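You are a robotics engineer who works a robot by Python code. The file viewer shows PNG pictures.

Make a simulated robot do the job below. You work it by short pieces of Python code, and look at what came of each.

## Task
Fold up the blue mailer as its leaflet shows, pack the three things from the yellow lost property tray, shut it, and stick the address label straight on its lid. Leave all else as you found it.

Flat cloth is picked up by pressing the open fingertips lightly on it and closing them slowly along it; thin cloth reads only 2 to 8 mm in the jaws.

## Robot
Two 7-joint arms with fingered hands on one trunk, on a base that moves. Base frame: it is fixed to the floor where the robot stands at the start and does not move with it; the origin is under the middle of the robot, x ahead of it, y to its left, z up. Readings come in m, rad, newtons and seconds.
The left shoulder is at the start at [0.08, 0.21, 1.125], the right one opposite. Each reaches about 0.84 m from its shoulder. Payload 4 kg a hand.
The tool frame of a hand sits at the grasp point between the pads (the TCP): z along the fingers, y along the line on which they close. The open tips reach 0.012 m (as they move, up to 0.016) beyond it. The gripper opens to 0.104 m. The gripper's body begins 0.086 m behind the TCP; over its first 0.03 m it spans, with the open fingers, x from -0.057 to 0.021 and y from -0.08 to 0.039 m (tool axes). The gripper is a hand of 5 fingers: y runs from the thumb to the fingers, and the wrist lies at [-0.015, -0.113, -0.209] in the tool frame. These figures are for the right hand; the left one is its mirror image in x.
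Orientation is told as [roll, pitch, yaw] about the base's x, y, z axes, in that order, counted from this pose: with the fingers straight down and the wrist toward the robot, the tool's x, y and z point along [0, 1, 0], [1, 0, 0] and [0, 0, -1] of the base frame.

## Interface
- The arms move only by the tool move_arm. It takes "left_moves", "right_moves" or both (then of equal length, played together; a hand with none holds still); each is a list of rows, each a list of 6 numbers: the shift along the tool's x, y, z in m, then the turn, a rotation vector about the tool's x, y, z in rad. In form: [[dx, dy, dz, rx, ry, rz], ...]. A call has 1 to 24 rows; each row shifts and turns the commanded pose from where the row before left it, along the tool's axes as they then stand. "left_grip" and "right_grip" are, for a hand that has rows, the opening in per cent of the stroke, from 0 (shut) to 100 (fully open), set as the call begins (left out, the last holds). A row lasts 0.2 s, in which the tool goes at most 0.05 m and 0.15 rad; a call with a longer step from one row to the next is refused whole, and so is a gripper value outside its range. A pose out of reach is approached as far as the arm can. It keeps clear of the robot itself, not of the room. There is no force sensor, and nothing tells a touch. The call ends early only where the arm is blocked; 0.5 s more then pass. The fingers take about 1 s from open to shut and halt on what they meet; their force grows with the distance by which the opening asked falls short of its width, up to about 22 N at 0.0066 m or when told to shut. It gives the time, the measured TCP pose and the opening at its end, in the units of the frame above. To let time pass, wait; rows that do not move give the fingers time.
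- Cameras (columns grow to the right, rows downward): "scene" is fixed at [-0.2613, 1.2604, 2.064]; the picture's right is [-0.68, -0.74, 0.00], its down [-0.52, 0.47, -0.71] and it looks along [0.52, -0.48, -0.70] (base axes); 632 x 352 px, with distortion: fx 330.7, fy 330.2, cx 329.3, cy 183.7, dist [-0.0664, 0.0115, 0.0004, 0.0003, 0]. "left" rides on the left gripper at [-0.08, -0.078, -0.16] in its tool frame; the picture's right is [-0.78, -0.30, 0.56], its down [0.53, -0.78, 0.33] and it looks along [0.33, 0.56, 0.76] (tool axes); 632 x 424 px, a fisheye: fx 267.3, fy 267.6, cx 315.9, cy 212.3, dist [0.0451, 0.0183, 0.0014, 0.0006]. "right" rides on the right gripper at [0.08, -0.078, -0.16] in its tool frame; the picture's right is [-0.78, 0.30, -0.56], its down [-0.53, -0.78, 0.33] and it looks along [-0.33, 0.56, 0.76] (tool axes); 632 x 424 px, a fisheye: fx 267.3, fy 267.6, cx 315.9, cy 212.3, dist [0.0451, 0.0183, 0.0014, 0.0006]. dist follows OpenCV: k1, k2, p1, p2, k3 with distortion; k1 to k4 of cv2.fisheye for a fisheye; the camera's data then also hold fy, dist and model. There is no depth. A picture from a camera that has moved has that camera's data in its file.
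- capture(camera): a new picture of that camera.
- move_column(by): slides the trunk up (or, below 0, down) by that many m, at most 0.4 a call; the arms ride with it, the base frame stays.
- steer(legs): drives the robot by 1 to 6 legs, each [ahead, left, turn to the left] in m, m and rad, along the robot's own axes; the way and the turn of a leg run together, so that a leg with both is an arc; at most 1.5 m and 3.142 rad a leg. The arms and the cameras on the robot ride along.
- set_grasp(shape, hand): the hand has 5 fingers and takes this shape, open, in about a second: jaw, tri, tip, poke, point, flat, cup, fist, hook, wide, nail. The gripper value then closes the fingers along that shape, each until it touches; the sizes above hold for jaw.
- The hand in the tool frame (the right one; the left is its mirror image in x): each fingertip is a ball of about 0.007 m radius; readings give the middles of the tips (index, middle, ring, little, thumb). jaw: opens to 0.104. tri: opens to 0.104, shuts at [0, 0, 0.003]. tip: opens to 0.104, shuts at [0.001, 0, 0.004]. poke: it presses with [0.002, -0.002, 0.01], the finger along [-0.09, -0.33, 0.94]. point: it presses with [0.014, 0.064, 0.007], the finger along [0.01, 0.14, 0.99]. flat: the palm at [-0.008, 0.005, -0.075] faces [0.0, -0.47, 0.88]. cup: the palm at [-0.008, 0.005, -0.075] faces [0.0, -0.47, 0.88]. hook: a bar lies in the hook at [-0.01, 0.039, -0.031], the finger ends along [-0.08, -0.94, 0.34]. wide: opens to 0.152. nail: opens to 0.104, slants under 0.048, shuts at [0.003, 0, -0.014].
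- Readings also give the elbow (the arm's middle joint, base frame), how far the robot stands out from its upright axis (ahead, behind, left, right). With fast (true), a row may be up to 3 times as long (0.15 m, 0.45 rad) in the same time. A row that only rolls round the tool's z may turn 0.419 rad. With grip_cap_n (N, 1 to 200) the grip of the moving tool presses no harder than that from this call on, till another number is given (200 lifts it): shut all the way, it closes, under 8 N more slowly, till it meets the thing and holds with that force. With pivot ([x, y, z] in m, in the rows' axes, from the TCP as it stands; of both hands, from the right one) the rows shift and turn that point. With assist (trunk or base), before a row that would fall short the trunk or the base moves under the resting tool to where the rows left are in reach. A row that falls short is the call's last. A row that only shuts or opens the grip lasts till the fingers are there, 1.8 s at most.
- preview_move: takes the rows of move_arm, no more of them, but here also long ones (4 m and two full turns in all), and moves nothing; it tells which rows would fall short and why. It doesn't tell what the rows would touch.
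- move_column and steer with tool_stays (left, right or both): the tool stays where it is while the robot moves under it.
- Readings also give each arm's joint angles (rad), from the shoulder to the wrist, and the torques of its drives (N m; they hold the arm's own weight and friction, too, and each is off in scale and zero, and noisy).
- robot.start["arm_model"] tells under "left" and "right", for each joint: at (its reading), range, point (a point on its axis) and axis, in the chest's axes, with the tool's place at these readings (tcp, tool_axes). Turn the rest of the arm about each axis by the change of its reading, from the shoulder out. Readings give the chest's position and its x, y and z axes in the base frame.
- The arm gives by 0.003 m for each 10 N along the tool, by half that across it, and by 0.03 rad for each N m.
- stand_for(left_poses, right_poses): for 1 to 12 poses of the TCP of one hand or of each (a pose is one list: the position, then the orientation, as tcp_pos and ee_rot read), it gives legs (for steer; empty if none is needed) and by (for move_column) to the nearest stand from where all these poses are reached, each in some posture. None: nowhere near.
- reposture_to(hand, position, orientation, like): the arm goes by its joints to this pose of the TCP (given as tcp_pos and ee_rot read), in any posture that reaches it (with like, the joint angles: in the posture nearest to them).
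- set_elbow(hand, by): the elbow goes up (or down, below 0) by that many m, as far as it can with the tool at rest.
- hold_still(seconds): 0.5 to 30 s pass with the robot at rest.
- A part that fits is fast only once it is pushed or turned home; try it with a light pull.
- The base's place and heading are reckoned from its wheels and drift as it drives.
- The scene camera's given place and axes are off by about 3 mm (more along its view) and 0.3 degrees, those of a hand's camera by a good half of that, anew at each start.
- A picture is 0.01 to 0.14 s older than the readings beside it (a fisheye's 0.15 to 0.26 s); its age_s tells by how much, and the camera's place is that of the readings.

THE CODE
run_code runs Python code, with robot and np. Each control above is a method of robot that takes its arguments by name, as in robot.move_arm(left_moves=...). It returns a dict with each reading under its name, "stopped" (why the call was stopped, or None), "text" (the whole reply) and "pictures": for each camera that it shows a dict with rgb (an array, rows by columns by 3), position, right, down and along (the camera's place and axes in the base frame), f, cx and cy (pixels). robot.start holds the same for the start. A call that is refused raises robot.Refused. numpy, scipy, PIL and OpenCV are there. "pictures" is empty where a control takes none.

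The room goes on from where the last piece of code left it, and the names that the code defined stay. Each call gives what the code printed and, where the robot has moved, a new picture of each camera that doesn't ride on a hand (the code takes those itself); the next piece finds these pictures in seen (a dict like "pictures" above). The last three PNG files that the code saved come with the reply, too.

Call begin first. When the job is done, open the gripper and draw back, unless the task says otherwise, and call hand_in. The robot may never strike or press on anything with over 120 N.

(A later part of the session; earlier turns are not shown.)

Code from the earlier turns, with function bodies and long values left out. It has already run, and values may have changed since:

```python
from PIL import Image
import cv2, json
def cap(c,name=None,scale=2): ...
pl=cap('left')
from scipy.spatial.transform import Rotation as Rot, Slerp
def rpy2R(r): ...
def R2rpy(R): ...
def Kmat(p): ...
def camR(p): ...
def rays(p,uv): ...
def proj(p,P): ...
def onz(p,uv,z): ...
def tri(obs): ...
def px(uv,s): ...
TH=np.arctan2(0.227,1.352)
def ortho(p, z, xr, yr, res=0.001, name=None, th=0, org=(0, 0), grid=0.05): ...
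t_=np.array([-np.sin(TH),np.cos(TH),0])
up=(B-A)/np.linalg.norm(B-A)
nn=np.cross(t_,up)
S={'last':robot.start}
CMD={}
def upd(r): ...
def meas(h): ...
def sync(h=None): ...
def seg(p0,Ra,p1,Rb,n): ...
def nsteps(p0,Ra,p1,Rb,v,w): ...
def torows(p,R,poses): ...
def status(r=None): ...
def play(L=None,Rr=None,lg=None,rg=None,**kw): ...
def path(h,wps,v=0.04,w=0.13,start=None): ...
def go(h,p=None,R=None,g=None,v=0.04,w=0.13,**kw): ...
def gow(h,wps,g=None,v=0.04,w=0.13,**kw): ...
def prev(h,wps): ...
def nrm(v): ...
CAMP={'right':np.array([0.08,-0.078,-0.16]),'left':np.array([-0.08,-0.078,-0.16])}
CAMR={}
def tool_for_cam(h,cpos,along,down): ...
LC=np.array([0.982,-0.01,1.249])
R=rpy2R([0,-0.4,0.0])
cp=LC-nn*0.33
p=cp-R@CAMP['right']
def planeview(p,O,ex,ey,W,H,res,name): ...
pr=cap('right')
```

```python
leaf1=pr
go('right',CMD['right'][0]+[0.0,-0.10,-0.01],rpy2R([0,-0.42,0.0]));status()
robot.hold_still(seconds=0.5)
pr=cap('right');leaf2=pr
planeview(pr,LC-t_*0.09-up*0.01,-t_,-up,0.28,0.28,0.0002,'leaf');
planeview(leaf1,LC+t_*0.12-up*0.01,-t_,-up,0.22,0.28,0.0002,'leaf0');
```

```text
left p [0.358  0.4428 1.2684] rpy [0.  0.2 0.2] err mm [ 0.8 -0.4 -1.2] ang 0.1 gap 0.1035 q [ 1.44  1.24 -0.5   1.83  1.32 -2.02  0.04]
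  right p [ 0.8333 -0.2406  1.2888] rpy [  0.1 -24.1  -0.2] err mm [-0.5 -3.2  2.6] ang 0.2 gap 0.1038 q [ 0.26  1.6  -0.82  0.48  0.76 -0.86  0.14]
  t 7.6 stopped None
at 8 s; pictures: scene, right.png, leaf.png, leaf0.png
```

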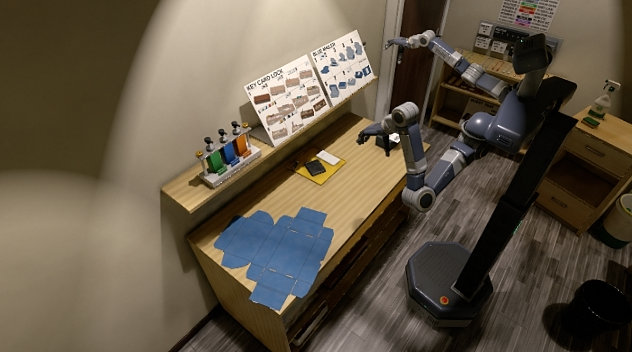

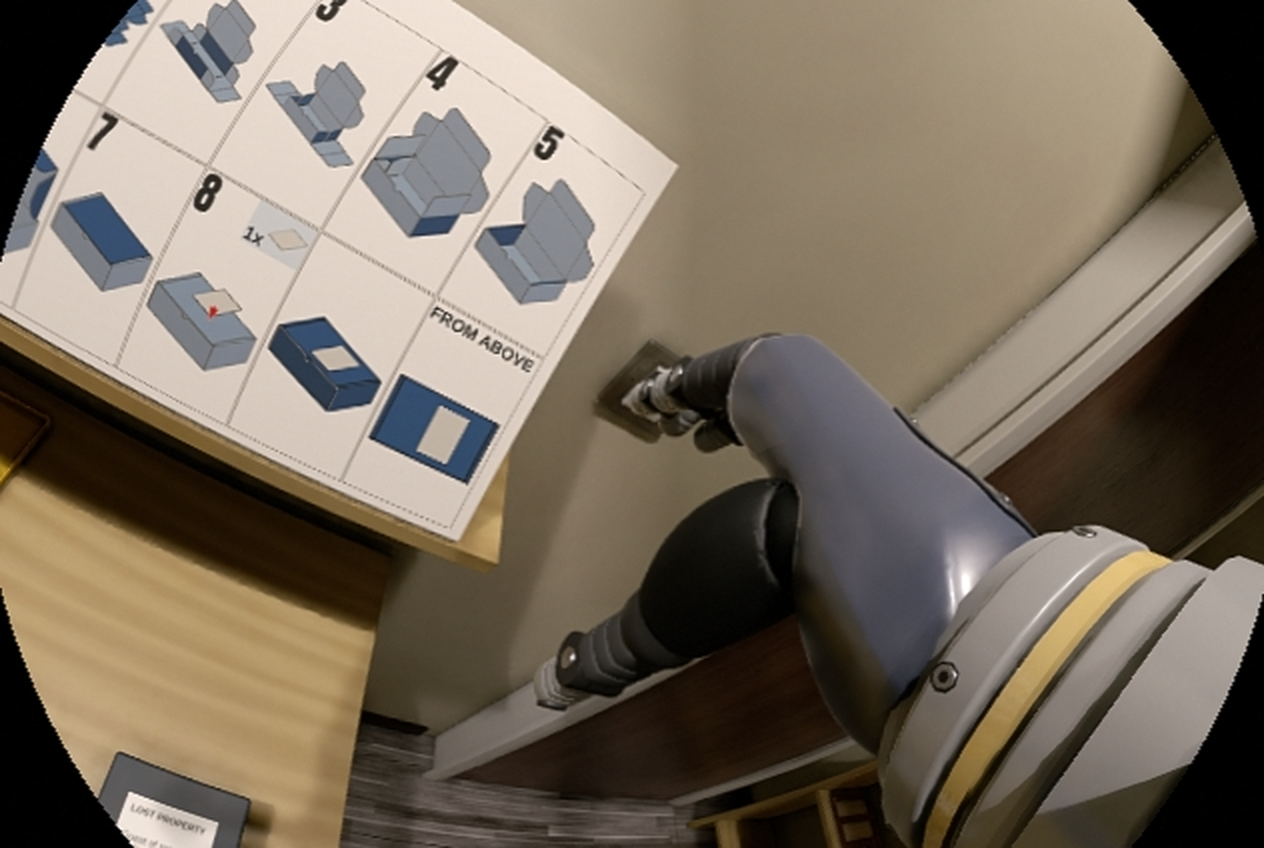

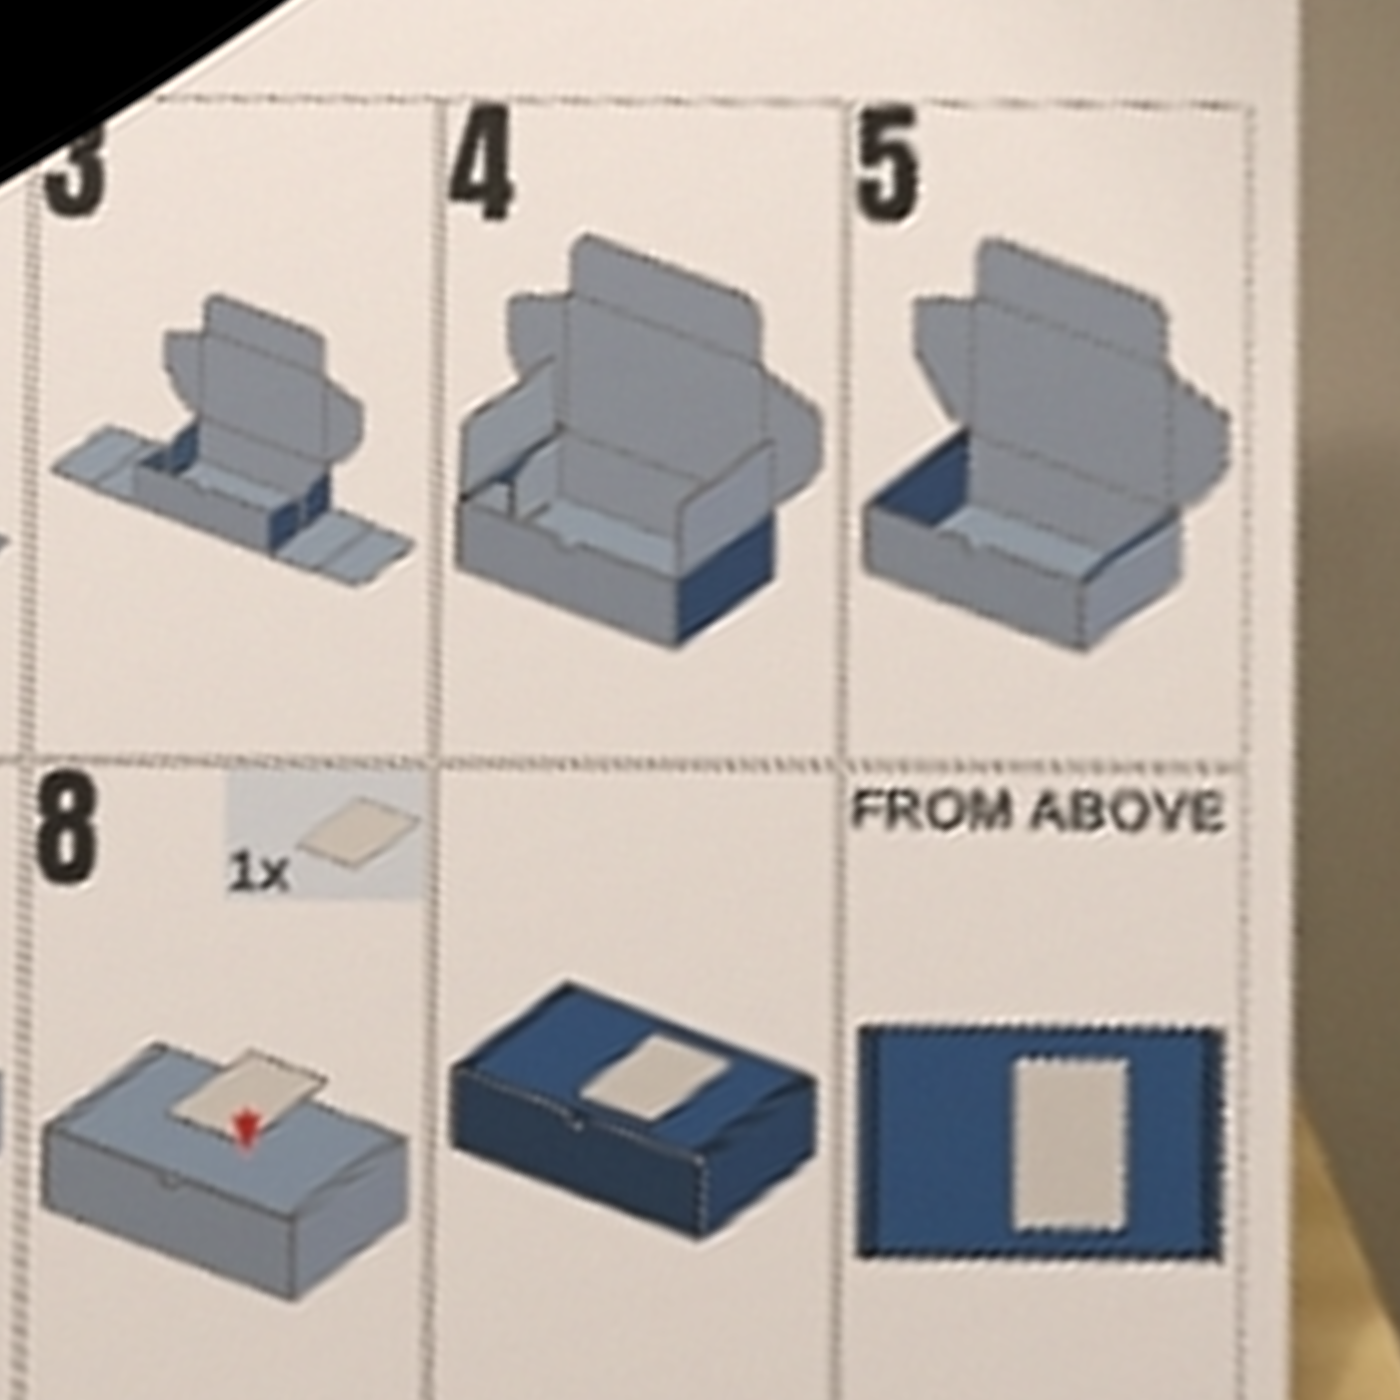

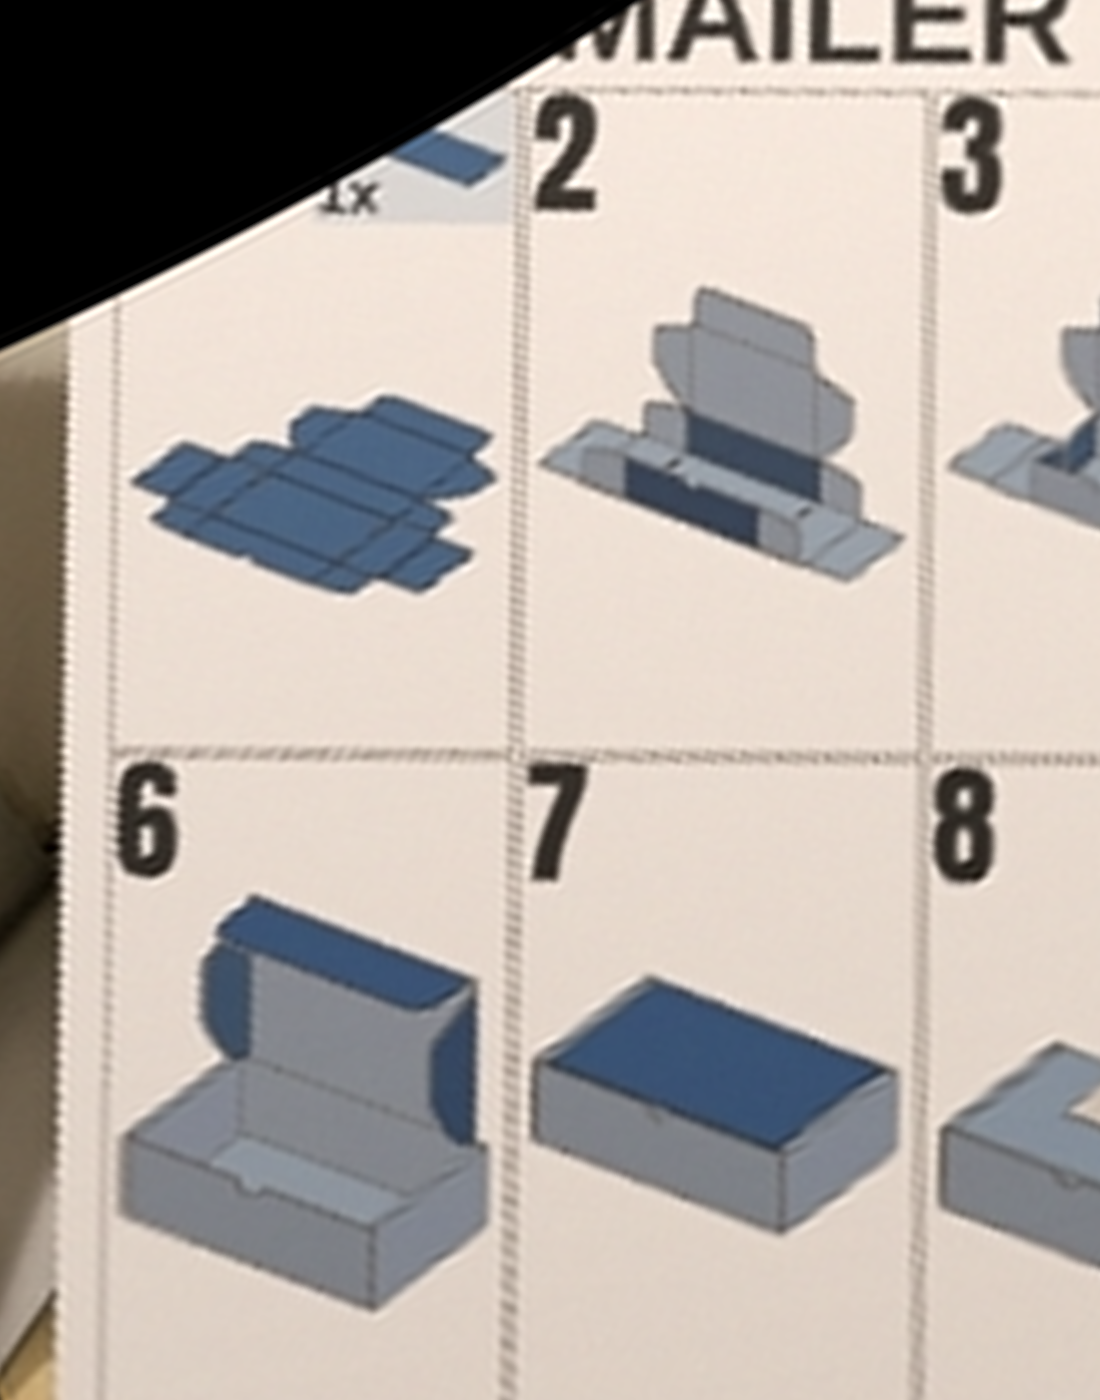

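```python
go('right',[0.48,-0.25,1.12],rpy2R([0,0,0]))
go('left',[0.45,0.28,1.12],rpy2R([0,0,0]))
status();print(S['last']['text'])
```

```text
  left p [0.4513 0.2801 1.1213] rpy [0.1 0.1 0.1] err mm [1.3 0.1 1.3] ang 0.2 gap 0.1035 q [ 1.24  1.   -1.16  2.09  0.84 -1.6   0.5 ]
  right p [ 0.4784 -0.252   1.1196] rpy [ 0.1  0.1 -0.2] err mm [-1.6 -2.  -0.4] ang 0.2 gap 0.1038 q [ 1.02  0.94 -1.06  2.01  0.71 -1.68  0.51]
  t 13.1 stopped None
t: 13.1
left_tcp_pos: [0.4513, 0.2801, 1.1213]
left_ee_rot: [0.002, 0.002, 0.001]
left_finger_gap: 0.1035
left_shape: jaw
left_fingertips: [[-0.0062, 0.0583, 0.0024], [0.0105, 0.0592, 0.0043], [0.0278, 0.0602, -0.0002], [0.0425, 0.0572, -0.0198], [0.0002, -0.0587, 0.0019]]
left_joint angles: [1.239, 1.004, -1.164, 2.087, 0.845, -1.604, 0.501]
left_joint torques: [0.53, 6.83, 2.58, 0.88, -0.43, 0.86, 0.15]
left_elbow: [0.1417, 0.4486, 1.1579]
right_tcp_pos: [0.4784, -0.252, 1.1196]
right_ee_rot: [0.001, 0.002, -0.003]
right_finger_gap: 0.1038
right_shape: jaw
right_fingertips: [[0.0064, 0.0576, 0.0029], [-0.0107, 0.0587, 0.0042], [-0.0273, 0.0581, 0.001], [-0.0434, 0.0569, -0.0196], [0.0006, -0.059, 0.0026]]
right_joint angles: [1.025, 0.939, -1.059, 2.011, 0.714, -1.679, 0.506]
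right_joint torques: [0.22, 10.03, 2.48, 1.34, -0.48, 0.7, 0.21]
right_elbow: [0.1866, -0.4224, 1.1421]
left joints allow a turn about the tool's z of: [3.491, -2.269]
trunk travel left (down, up): [-0.7, 0.14]
robot x, y, heading: [0.0009, 0.0008, 0.002]
stands out: [0.554, 0.27, 0.528, 0.497]
chest position: [0.0025, 0.0007, 1.3262]
chest axes: [[1.0, 0.0, -0.0021], [0.0, 1.0, -0.0001], [0.0021, 0.0001, 1.0]]
at 13 s; pictures: scene
```

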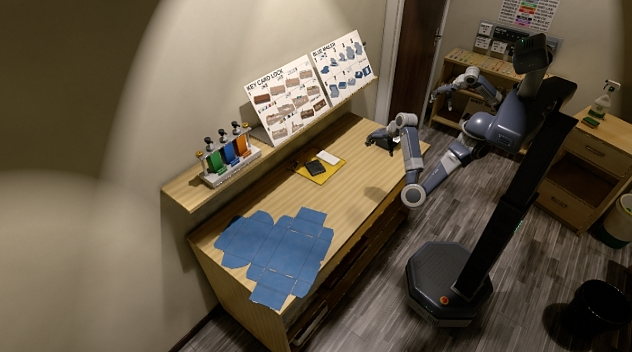

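```python
def D2B(p):
    p=np.array(p,float);c,s=np.cos(TH),np.sin(TH)
    return np.stack([c*p[...,0]-s*p[...,1],s*p[...,0]+c*p[...,1],p[...,2]],-1)
def B2D(p):
    p=np.array(p,float);c,s=np.cos(TH),np.sin(TH)
    return np.stack([c*p[...,0]+s*p[...,1],-s*p[...,0]+c*p[...,1],p[...,2]],-1)
r=upd(robot.steer(legs=[[0,0,TH-0.002],[0.05,0.58,0]]));sync();status();print(r['robot x, y, heading'],r['chest position'])
robot.hold_still(seconds=0.5)
pl=cap('left');pr=cap('right')
```

```text
left p [0.3532 0.937  1.1219] rpy [-0.1 -0.1  9.2] err mm [0. 0. 0.] ang 0.0 gap 0.1035 q [ 1.24  1.   -1.16  2.09  0.84 -1.6   0.5 ]
  right p [0.4681 0.4162 1.1208] rpy [0.1 0.2 9.1] err mm [0. 0. 0.] ang 0.0 gap 0.1038 q [ 1.02  0.94 -1.06  2.01  0.71 -1.68  0.51]
  t 17.4 stopped None
[-0.0465, 0.5925, 0.164] [-0.0427, 0.5877, 1.3262]
at 18 s; pictures: scene, left.png, right.png
```

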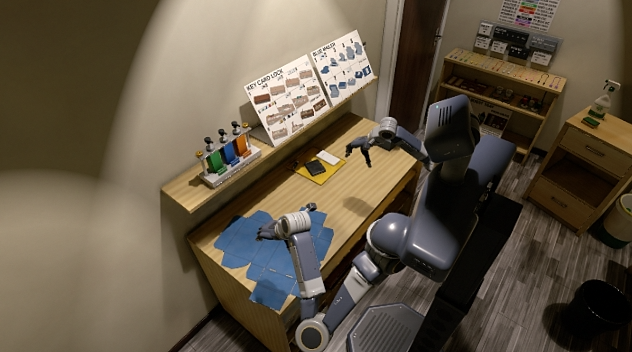

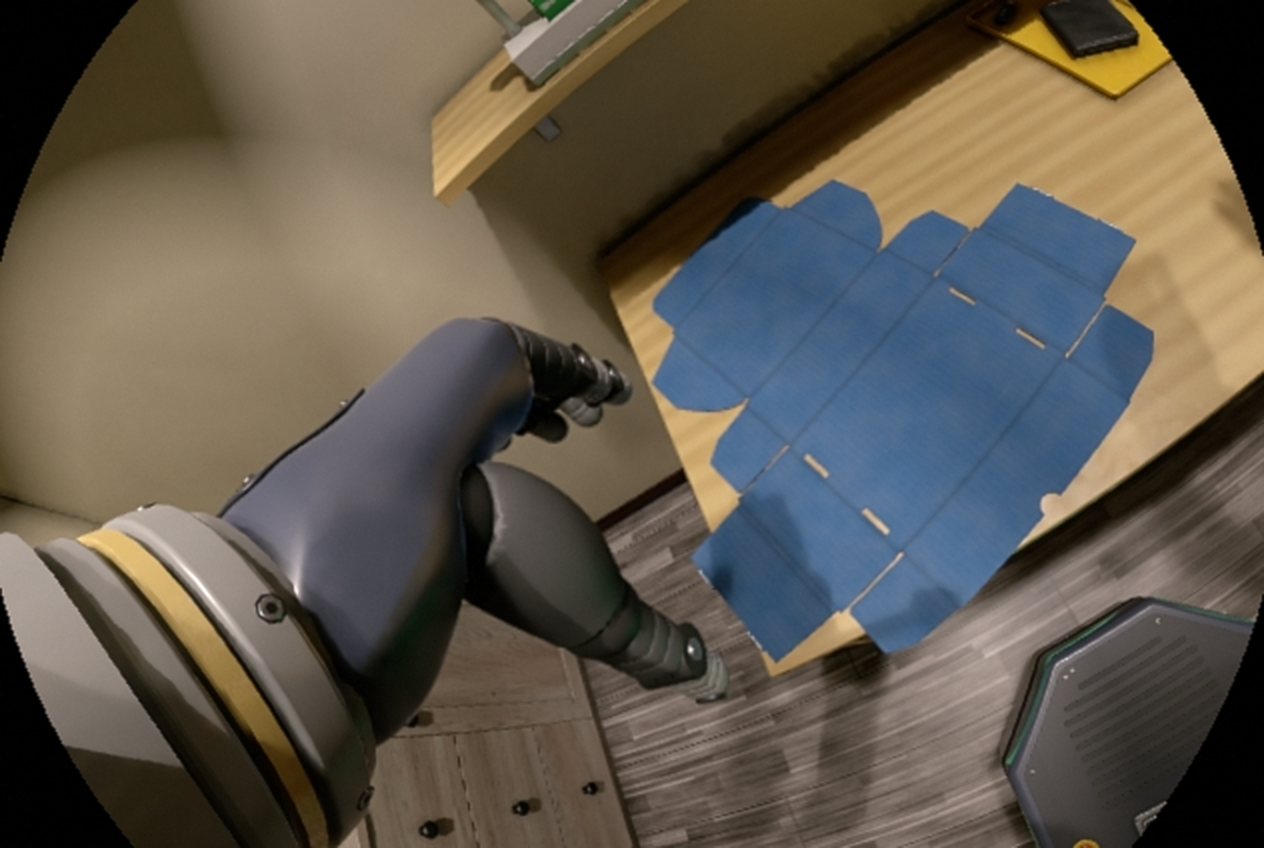

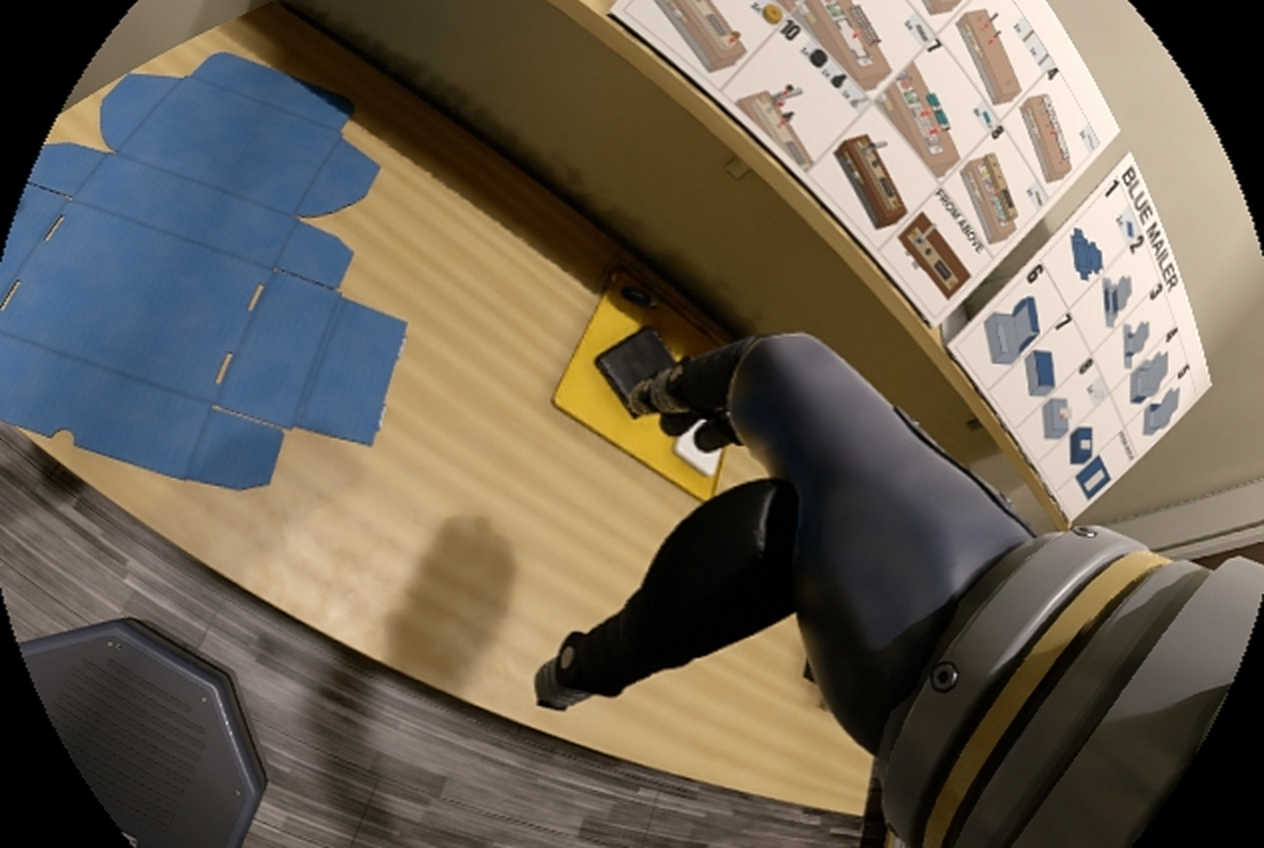

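```python
RD=Rot.from_euler('z',-TH).as_matrix()
def meas(h):
    r=S['last'];return RD@np.array(r[h+'_tcp_pos'],float),RD@rpy2R(r[h+'_ee_rot'])
def toD(p):
    q=dict(p)
    for k in('position','right','down','along'): q[k]=RD@np.array(p[k],float)
    return q
def cap(c,name=None,scale=2,save=True):
    r=robot.capture(camera=c)
    p=toD(r['pictures'][c])
    if save:
        im=Image.fromarray(p['rgb'])
        im.resize((im.width*scale,im.height*scale),Image.LANCZOS).save((name or c)+'.png')
    return p
def status(r=None):
    r=r or S['last']
    for h in('left','right'):
        p,R=meas(h);c,C=CMD[h]
        print(' ',h[0].upper(),p,'rpy',np.round(np.degrees(R2rpy(R)),1),'err',np.round((p-c)*1000,1),round(np.degrees(Rot.from_matrix(C.T@R).magnitude()),1),r[h+'_shape'],r[h+'_finger_gap'],'q',np.round(r[h+'_joint angles'],2))
    if r['stopped']: print('  t',r['t'],'stopped',r['stopped'])
def E(r,p,y): return rpy2R(np.radians([r,p,y]))
sync();status()
pl=cap('left',save=False);pr=cap('right',save=False);ps=cap('scene',save=False)
for a,b in [((1018,184),(407,322)),((1136,240),(373,446)),((1153,333),(270,486)),((833,180),(379,165)),((881,250),(299,217)),((1067,356),(213,407)),((936,275),(274,269)),((1116,98),(553,400)),((789,446),(72,197))]:
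    print(tri([(pl,px(a,2)),(pr,px(b,2))]))
ortho(pl,0.782,(0.40,1.02),(0.38,1.04),0.0005,'ol');
ortho(pr,0.782,(0.40,1.1),(0.0,0.9),0.0006,'or');
```

```text
L [0.5035 0.8656 1.1219] rpy [-0.1 -0.1 -0.4] err [0. 0. 0.] 0.0 jaw 0.1035 q [ 1.24  1.   -1.16  2.09  0.84 -1.6   0.5 ]
  R [0.5306 0.3329 1.1208] rpy [ 0.1  0.2 -0.4] err [0. 0. 0.] 0.0 jaw 0.1038 q [ 1.02  0.94 -1.06  2.01  0.71 -1.68  0.51]
(array([0.7563, 0.4764, 0.7888]), [0.001, 0.001])
(array([0.6241, 0.4348, 0.7873]), [0.0016, 0.0016])
(array([0.5424, 0.4948, 0.7845]), [0.0017, 0.0017])
(array([0.9172, 0.627 , 0.7898]), [0.0016, 0.0016])
(array([0.7917, 0.6462, 0.7846]), [0.0006, 0.0006])
(array([0.5725, 0.5775, 0.7875]), [0.0015, 0.0015])
(array([0.7216, 0.6218, 0.788 ]), [0.0017, 0.0017])
(array([0.7721, 0.2984, 0.7948]), [0.0004, 0.0004])
(array([0.6554, 0.8485, 0.7865]), [0.0002, 0.0002])
at 18 s; pictures: ol.png, or.png
```

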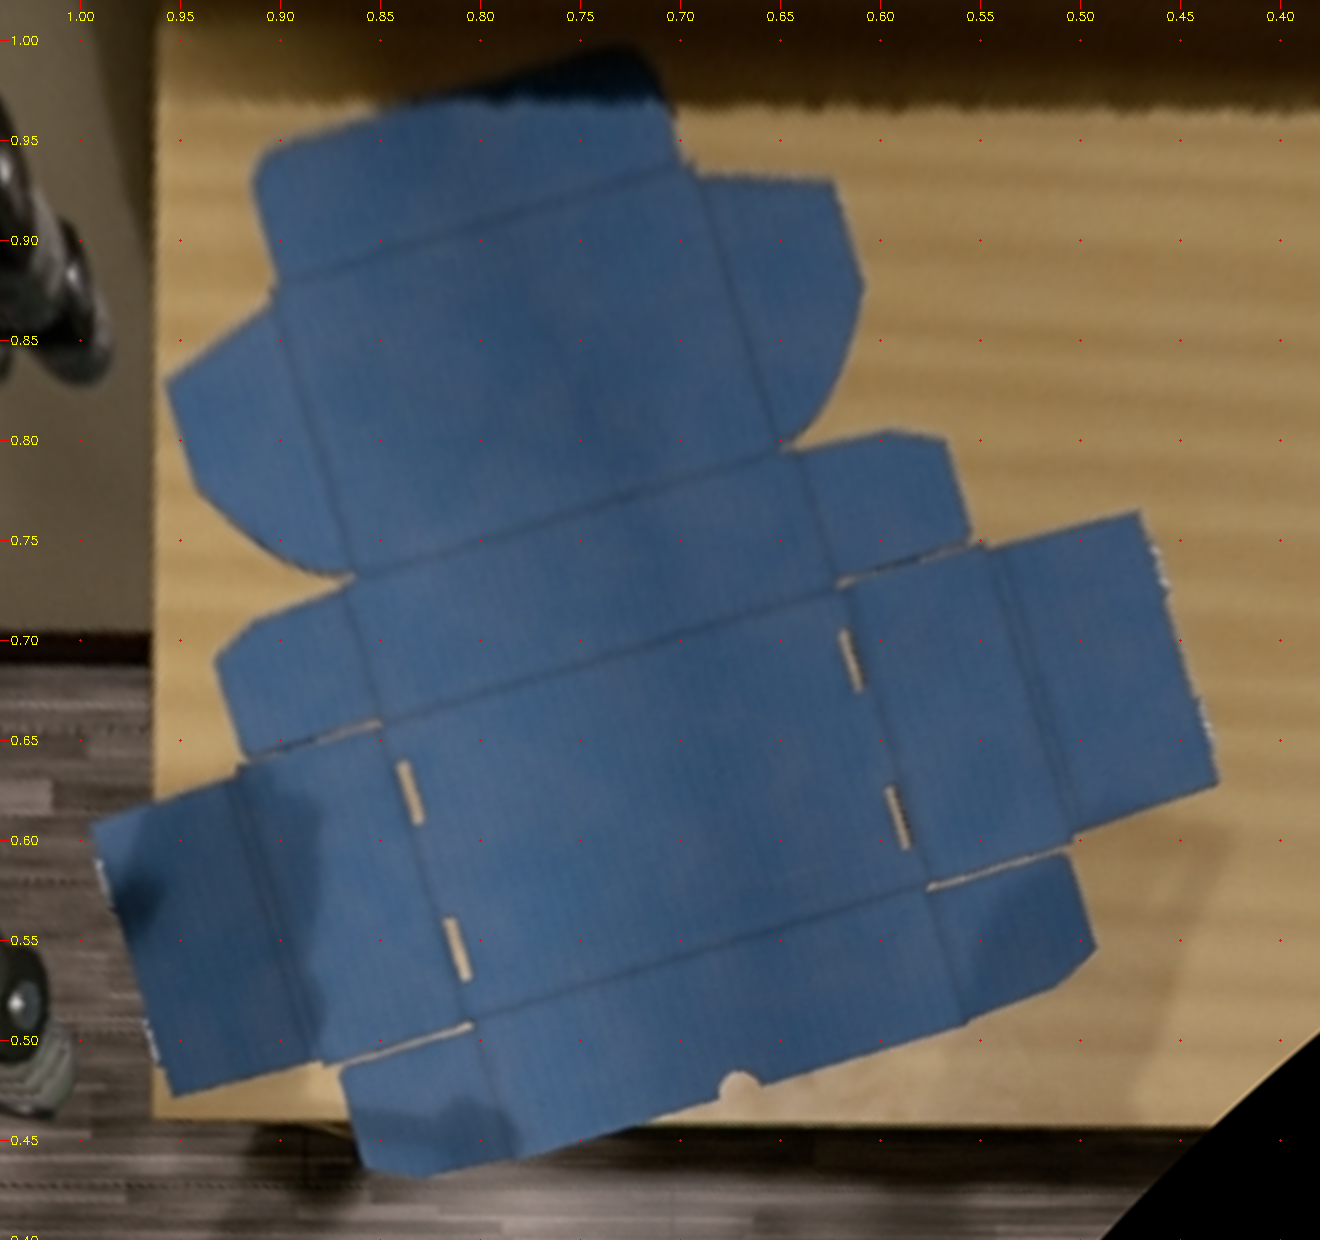

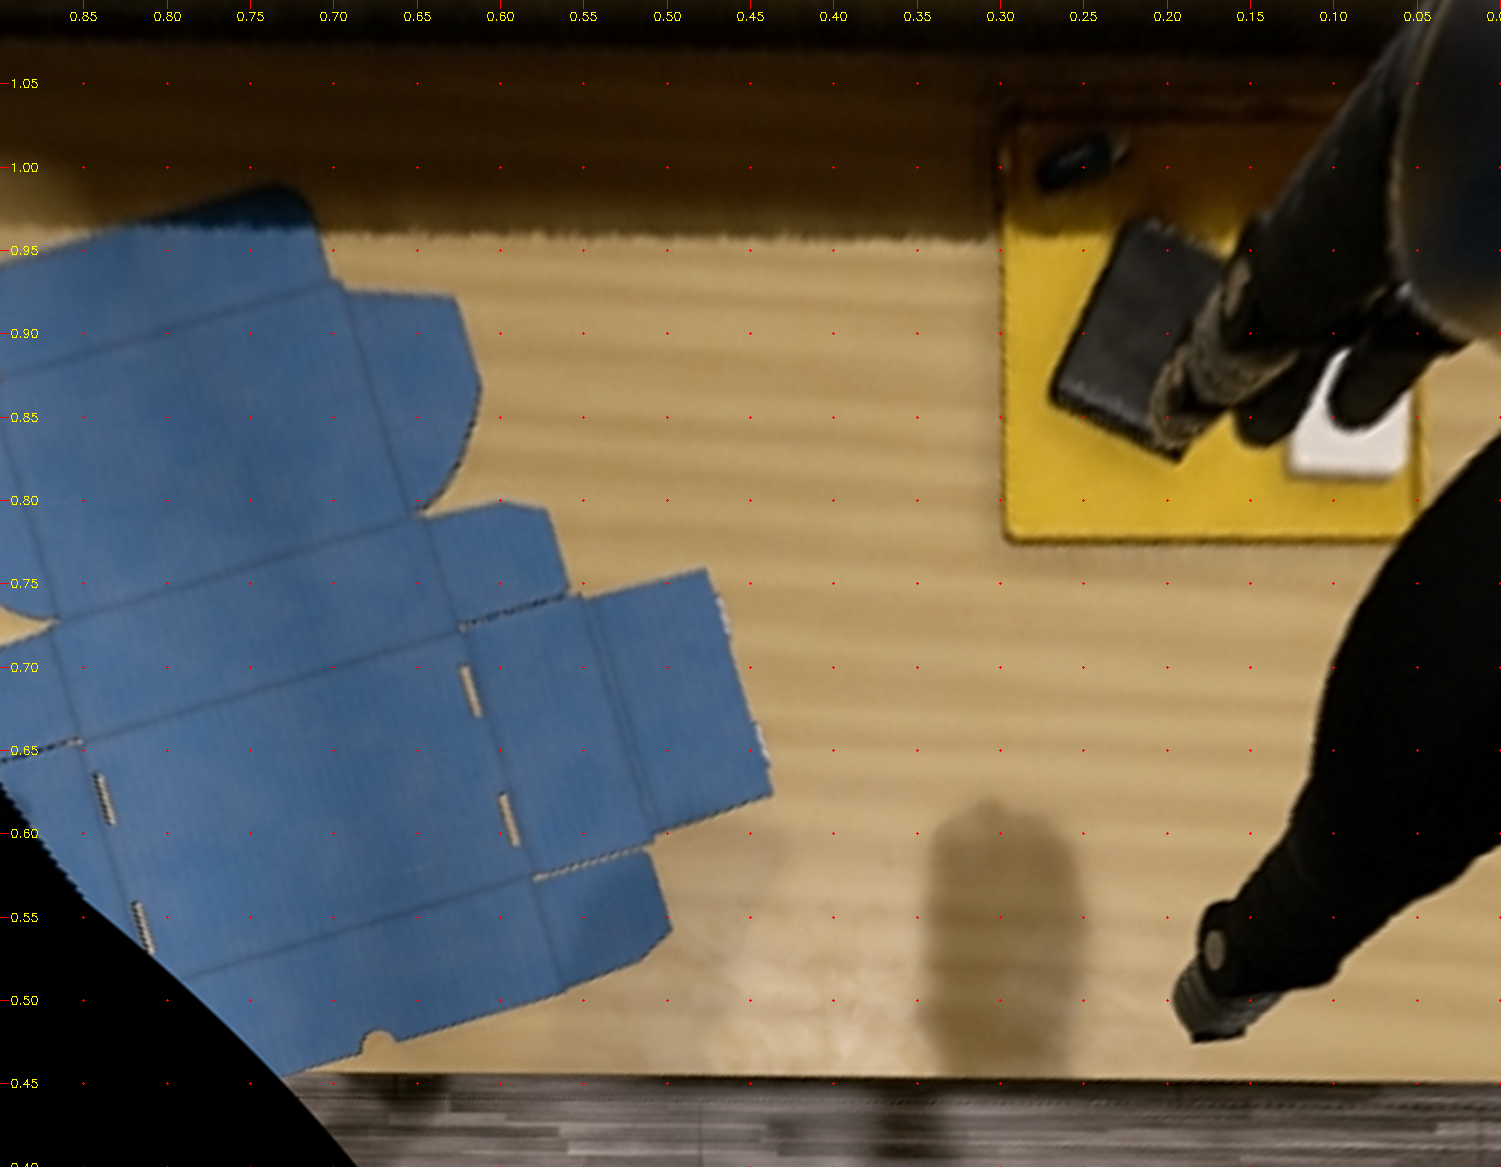

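```python
P=path('left',[([0.60,0.90,1.00],E(0,0,0))]);Q=path('right',[([0.56,0.55,1.02],E(0,0,0))])
play(P,Q);status()
go('left',[0.63,0.80,0.98],E(-25,0,-25));status()
def pinview(p,target,fov=0.12,size=500,up=(0,0,1)):
    o=p['position'];a=np.array(target)-o;d=np.linalg.norm(a);a/=d
    r=nrm(np.cross(a,up));dn=np.cross(a,r)
    return planeview(p,np.array(target,float),r,dn,2*fov,2*fov,2*fov/size,None)[:size,:size]
def shape(h,s):
    upd(robot.set_grasp(shape=s,hand=h))
def grip(h,g,**kw):
    return play(L=[CMD[h]],lg=g,**kw) if h=='left' else play(Rr=[CMD[h]],rg=g,**kw)
robot.hold_still(seconds=0.5)
pl=cap('left')
Image.fromarray(pinview(pl,meas('right')[0]+[0,0,0.05],0.14,800)).save('v.png')
```

```text
L [0.5995 0.9    0.997 ] rpy [-0.2  0.   0.1] err [-0.5 -0.  -3. ] 0.2 jaw 0.1035 q [ 1.14  0.86 -1.3   1.62  0.66 -1.18  0.3 ]
  R [0.5587 0.5534 1.0211] rpy [-0.1  0.1 -0. ] err [-1.3  3.4  1.1] 0.1 jaw 0.1038 q [ 0.37  0.85 -1.27  1.72  0.29 -1.57  1.02]
  L [0.6298 0.7988 0.978 ] rpy [-25.2  -0.1 -24.7] err [-0.2 -1.2 -2. ] 0.4 jaw 0.1035 q [ 0.85  0.9  -1.11  1.14  1.38 -1.14 -0.3 ]
  R [0.5589 0.5532 1.021 ] rpy [-0.1  0.1 -0. ] err [-1.1  3.2  1. ] 0.1 jaw 0.1038 q [ 0.37  0.85 -1.27  1.72  0.29 -1.57  1.02]
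at 23 s; pictures: scene, left.png, v.png
```

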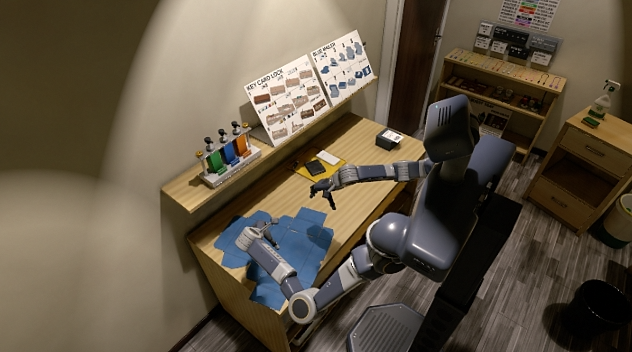

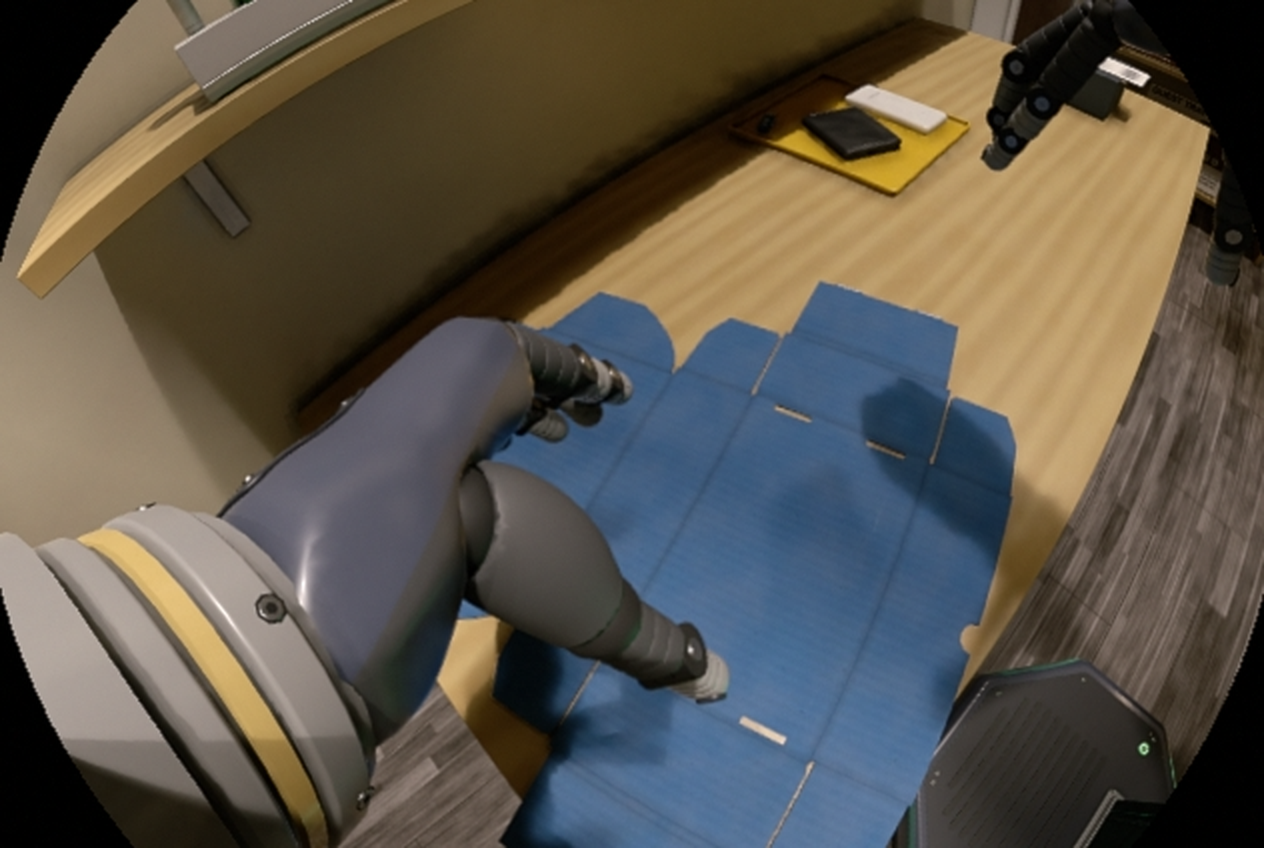

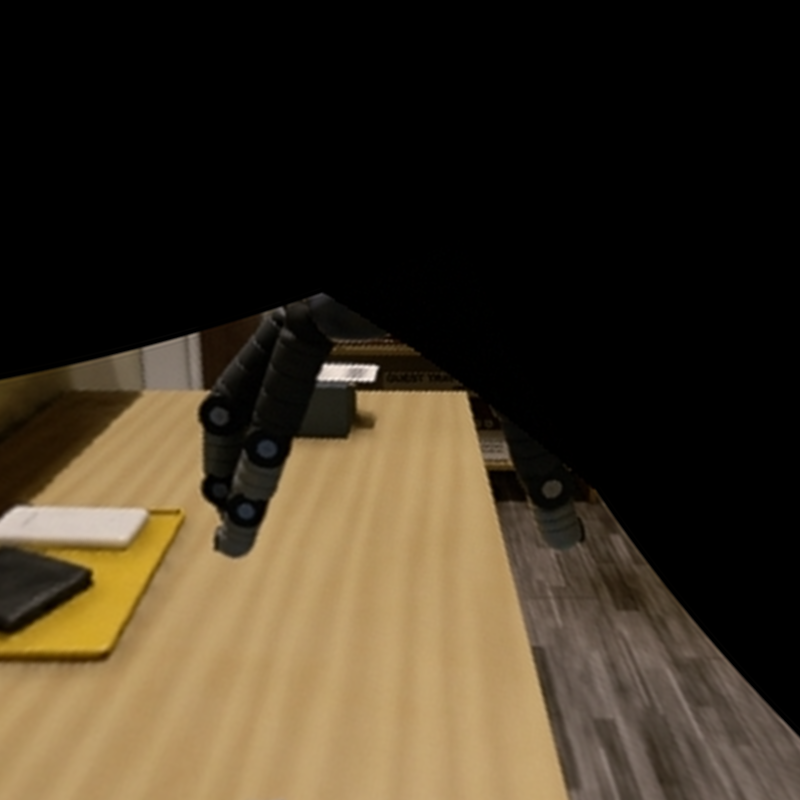

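```python
play(path('left',[([0.66,0.74,0.98],E(-40,0,-35))]),path('right',[([0.60,0.50,0.90],E(0,0,0))]));status()
tiles=[];SH={}
for s in ['jaw','tip','tri','poke','point','flat','hook','nail']:
    shape('right',s)
    for g in ([100,0]):
        grip('right',g);robot.hold_still(seconds=0.5)
        r=S['last'];SH[s,g]=np.array(r['right_fingertips'])
        print(s,g,r['right_finger_gap'],np.round(SH[s,g]*1000).astype(int).tolist())
        pl=cap('left',save=False)
        t=pinview(pl,meas('right')[0]+[0,0,0.06],0.13,380).copy()
        t=(255*(t/255.)**0.55).astype(np.uint8)
        cv2.putText(t,s+str(g),(5,20),0,0.7,(255,255,0),2);tiles.append(t)
Image.fromarray(np.vstack([np.hstack(tiles[i:i+4]) for i in range(0,16,4)])).save('v.png')
shape('right','jaw')
```

```text
L [0.6591 0.7376 0.9792] rpy [-40.    0.2 -35. ] err [-0.9 -2.4 -0.8] 0.2 jaw 0.1035 q [ 0.49  1.03 -0.93  0.58  1.7  -1.3  -0.6 ]
  R [0.6012 0.5021 0.9015] rpy [-0.1  0.1  0. ] err [1.2 2.1 1.5] 0.1 jaw 0.1039 q [ 0.54  0.7  -1.39  1.43  0.19 -1.15  0.9 ]
jaw 100 0.1039 [[6, 58, 3], [-11, 59, 4], [-27, 58, 1], [-43, 57, -20], [1, -59, 3]]
jaw 0 0.0 [[6, 3, 4], [-12, 3, 4], [-27, 3, 0], [-43, 6, -11], [0, -6, 3]]
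tip 100 0.094 [[1, 55, 4], [-8, -3, -47], [-25, -7, -56], [-35, -9, -60], [0, -60, 0]]
tip 0 0.0 [[2, 5, 4], [-8, -3, -47], [-25, -7, -56], [-36, -8, -62], [0, -7, 4]]
tri 100 0.0968 [[9, 58, 3], [-9, 59, 4], [-25, -9, -55], [-36, -8, -62], [-1, -60, 1]]
tri 0 0.0285 [[9, 55, 4], [-9, 3, 3], [-25, -9, -55], [-36, -8, -62], [0, -11, 3]]
poke 100 0.0 [[2, 0, 3], [-9, -4, -46], [-25, -8, -55], [-37, -8, -61], [7, -2, -41]]
poke 0 0.0 [[2, -1, 4], [-8, -3, -47], [-25, -8, -55], [-38, -7, -62], [6, -3, -41]]
point 100 0.0 [[13, 59, 3], [-10, -7, -57], [-25, -10, -63], [-38, -10, -67], [18, 31, -27]]
point 0 0.0 [[13, 59, 3], [-10, -7, -57], [-25, -10, -63], [-38, -10, -67], [18, 31, -27]]
flat 100 0.0 [[12, 94, -22], [-12, 106, -19], [-32, 98, -24], [-55, 76, -37], [40, 58, -47]]
flat 0 0.0 [[11, 92, -18], [-12, 106, -19], [-32, 98, -24], [-55, 76, -37], [40, 56, -47]]
hook 100 0.0401 [[8, 35, -16], [-11, 37, -10], [-28, 31, -15], [-46, 22, -30], [49, 49, -41]]
hook 0 0.0023 [[7, 2, -54], [-10, 3, -51], [-27, -1, -55], [-45, -3, -61], [42, 51, -43]]
nail 100 0.1021 [[0, 57, 3], [-8, -4, -47], [-25, -7, -56], [-36, -8, -62], [-1, -60, 2]]
nail 0 0.0332 [[2, 20, -15], [-8, -4, -47], [-25, -7, -55], [-36, -8, -62], [1, -30, -15]]
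at 70 s; pictures: scene, v.png
```

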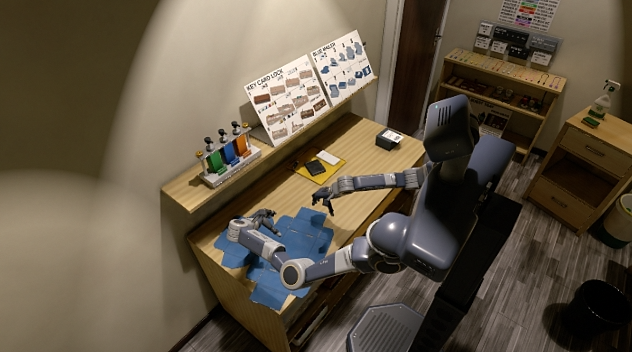

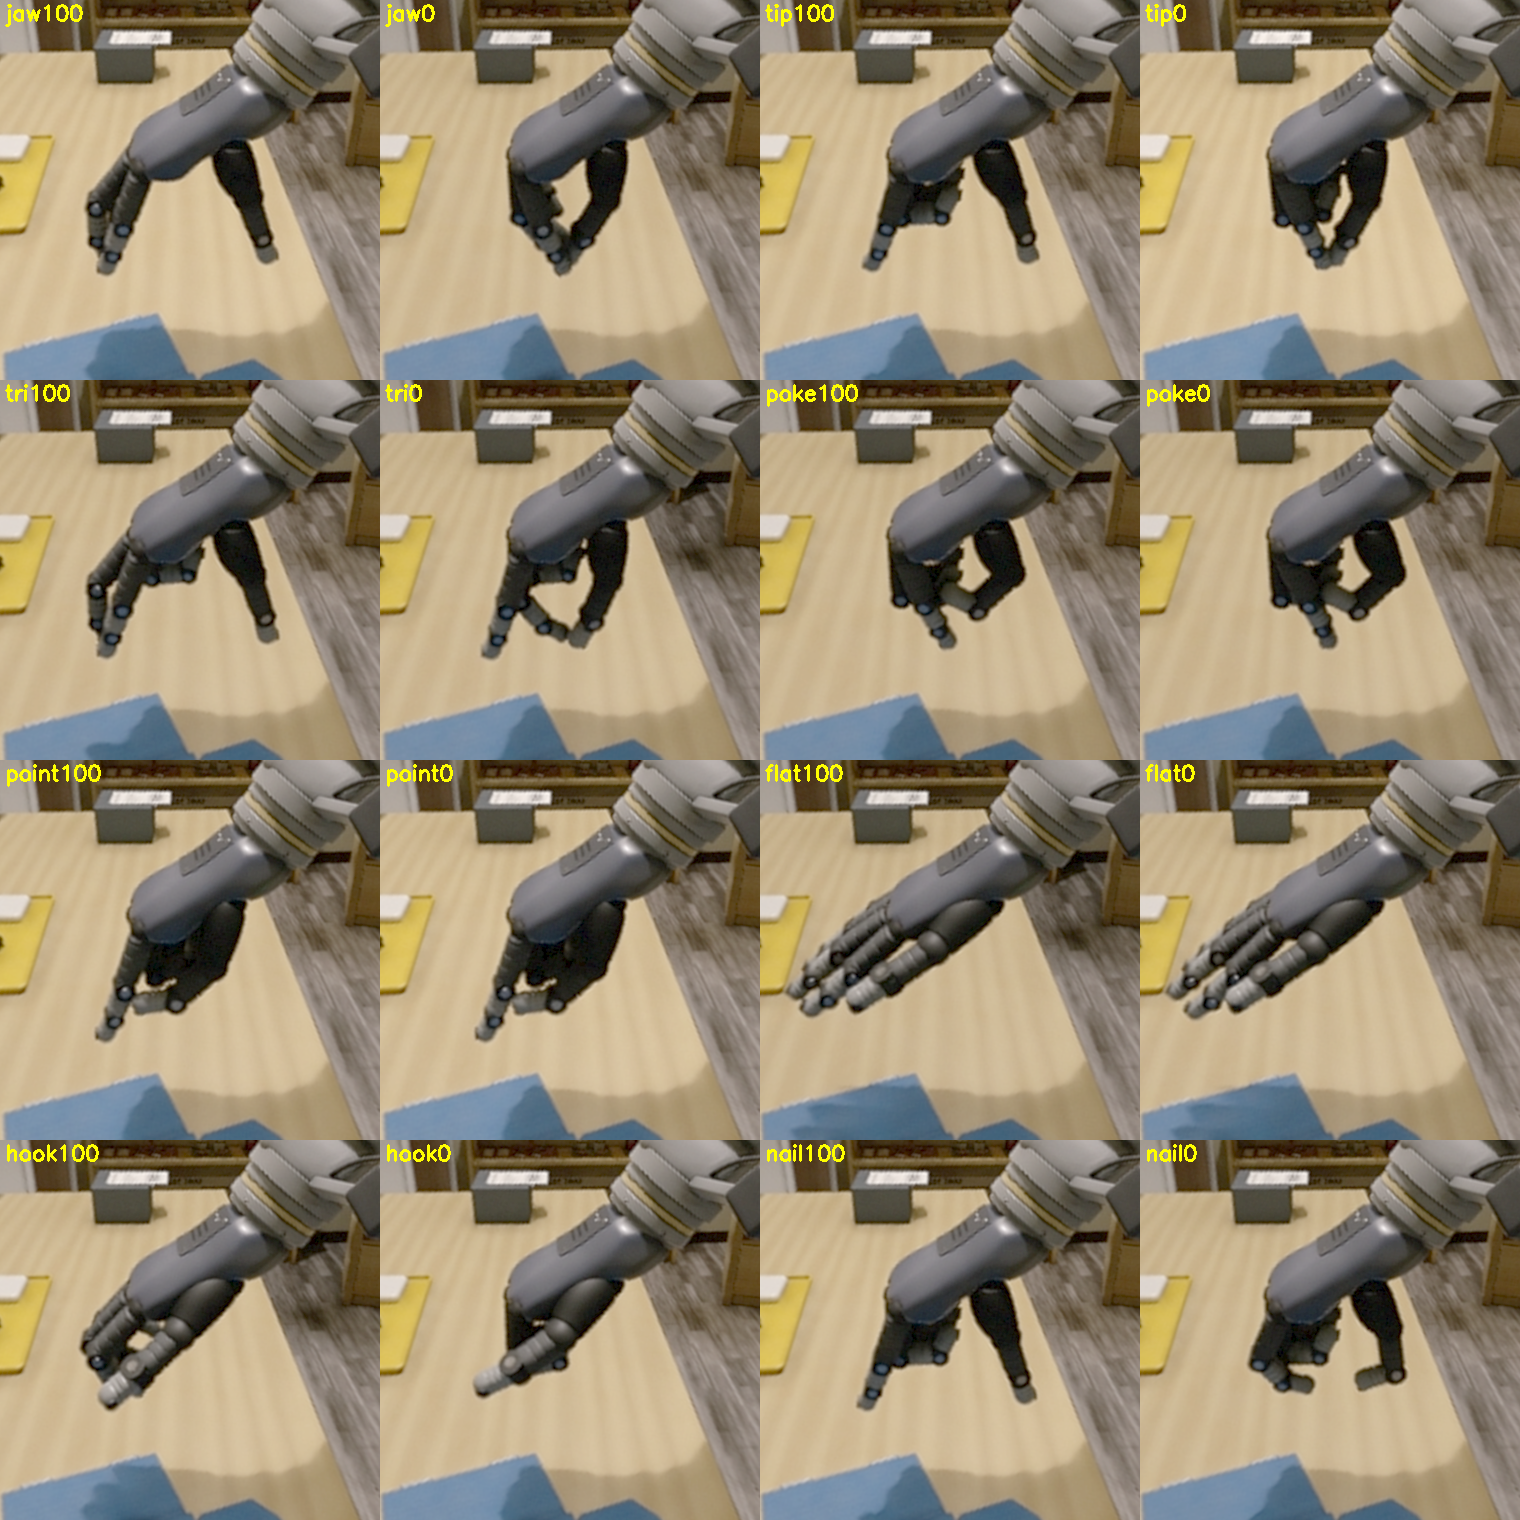

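```python
sync()
play(path('left',[([0.45,0.90,1.10],E(0,0,0)),([0.36,1.02,1.10],E(25,-10,50))]),path('right',[([0.52,0.40,1.05],E(0,0,0))]));status()
robot.hold_still(seconds=0.5)
pl=cap('left')
ortho(pl,0.0,(-0.6,1.2),(0.6,2.2),0.002,'o',grid=0.2);
AM=robot.start['arm_model']
def fk(h,q,full=False):
    m=AM[h];R=np.eye(3);t=np.zeros(3);pts=[];axs=[]
    for i in range(7):
        a=np.array(m['axis'][i]);a=a/np.linalg.norm(a);c=np.array(m['point'][i])
        pts.append(R@c+t);axs.append(R@a)
        Ri=Rot.from_rotvec(a*(q[i]-m['at'][i])).as_matrix()
        t=t+R@(c-Ri@c);R=R@Ri
    p=R@np.array(m['tcp'])+t;T=R@np.array(m['tool_axes']).T
    return (p,T,np.array(pts),np.array(axs)) if full else (p,T)
def chest():
    r=S['last'];return RD@np.array(r['chest position']),RD@np.array(r['chest axes']).T
c,C=chest()
for h in('left','right'):
    p,T=fk(h,S['last'][h+'_joint angles']);print(c+C@p-meas(h)[0],Rot.from_matrix((C@T).T@meas(h)[1]).as_rotvec())
print(c,C)
```

```text
L [0.3608 1.0235 1.0991] rpy [ 24.7 -10.1  50.2] err [ 0.8  3.5 -0.9] 0.4 jaw 0.1035 q [ 1.53  1.33 -1.76  2.31  0.42 -2.01  1.36]
  R [0.5186 0.4017 1.0481] rpy [-0.2  0.1 -0. ] err [-1.4  1.7 -1.9] 0.2 jaw 0.1015 q [ 1.    0.79 -1.37  2.04  0.45 -1.54  0.68]
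[-0.0025  0.0005  0.0021] [0.0016 0.0002 0.0019]
[-0.0017  0.0003  0.0019] [0.0021 0.0009 0.0012]
[0.0546 0.5902 1.3289] [[ 1.      0.0037  0.002 ]
 [-0.0037  1.      0.0005]
 [-0.002  -0.0005  1.    ]]
at 75 s; pictures: scene, left.png, o.png
```

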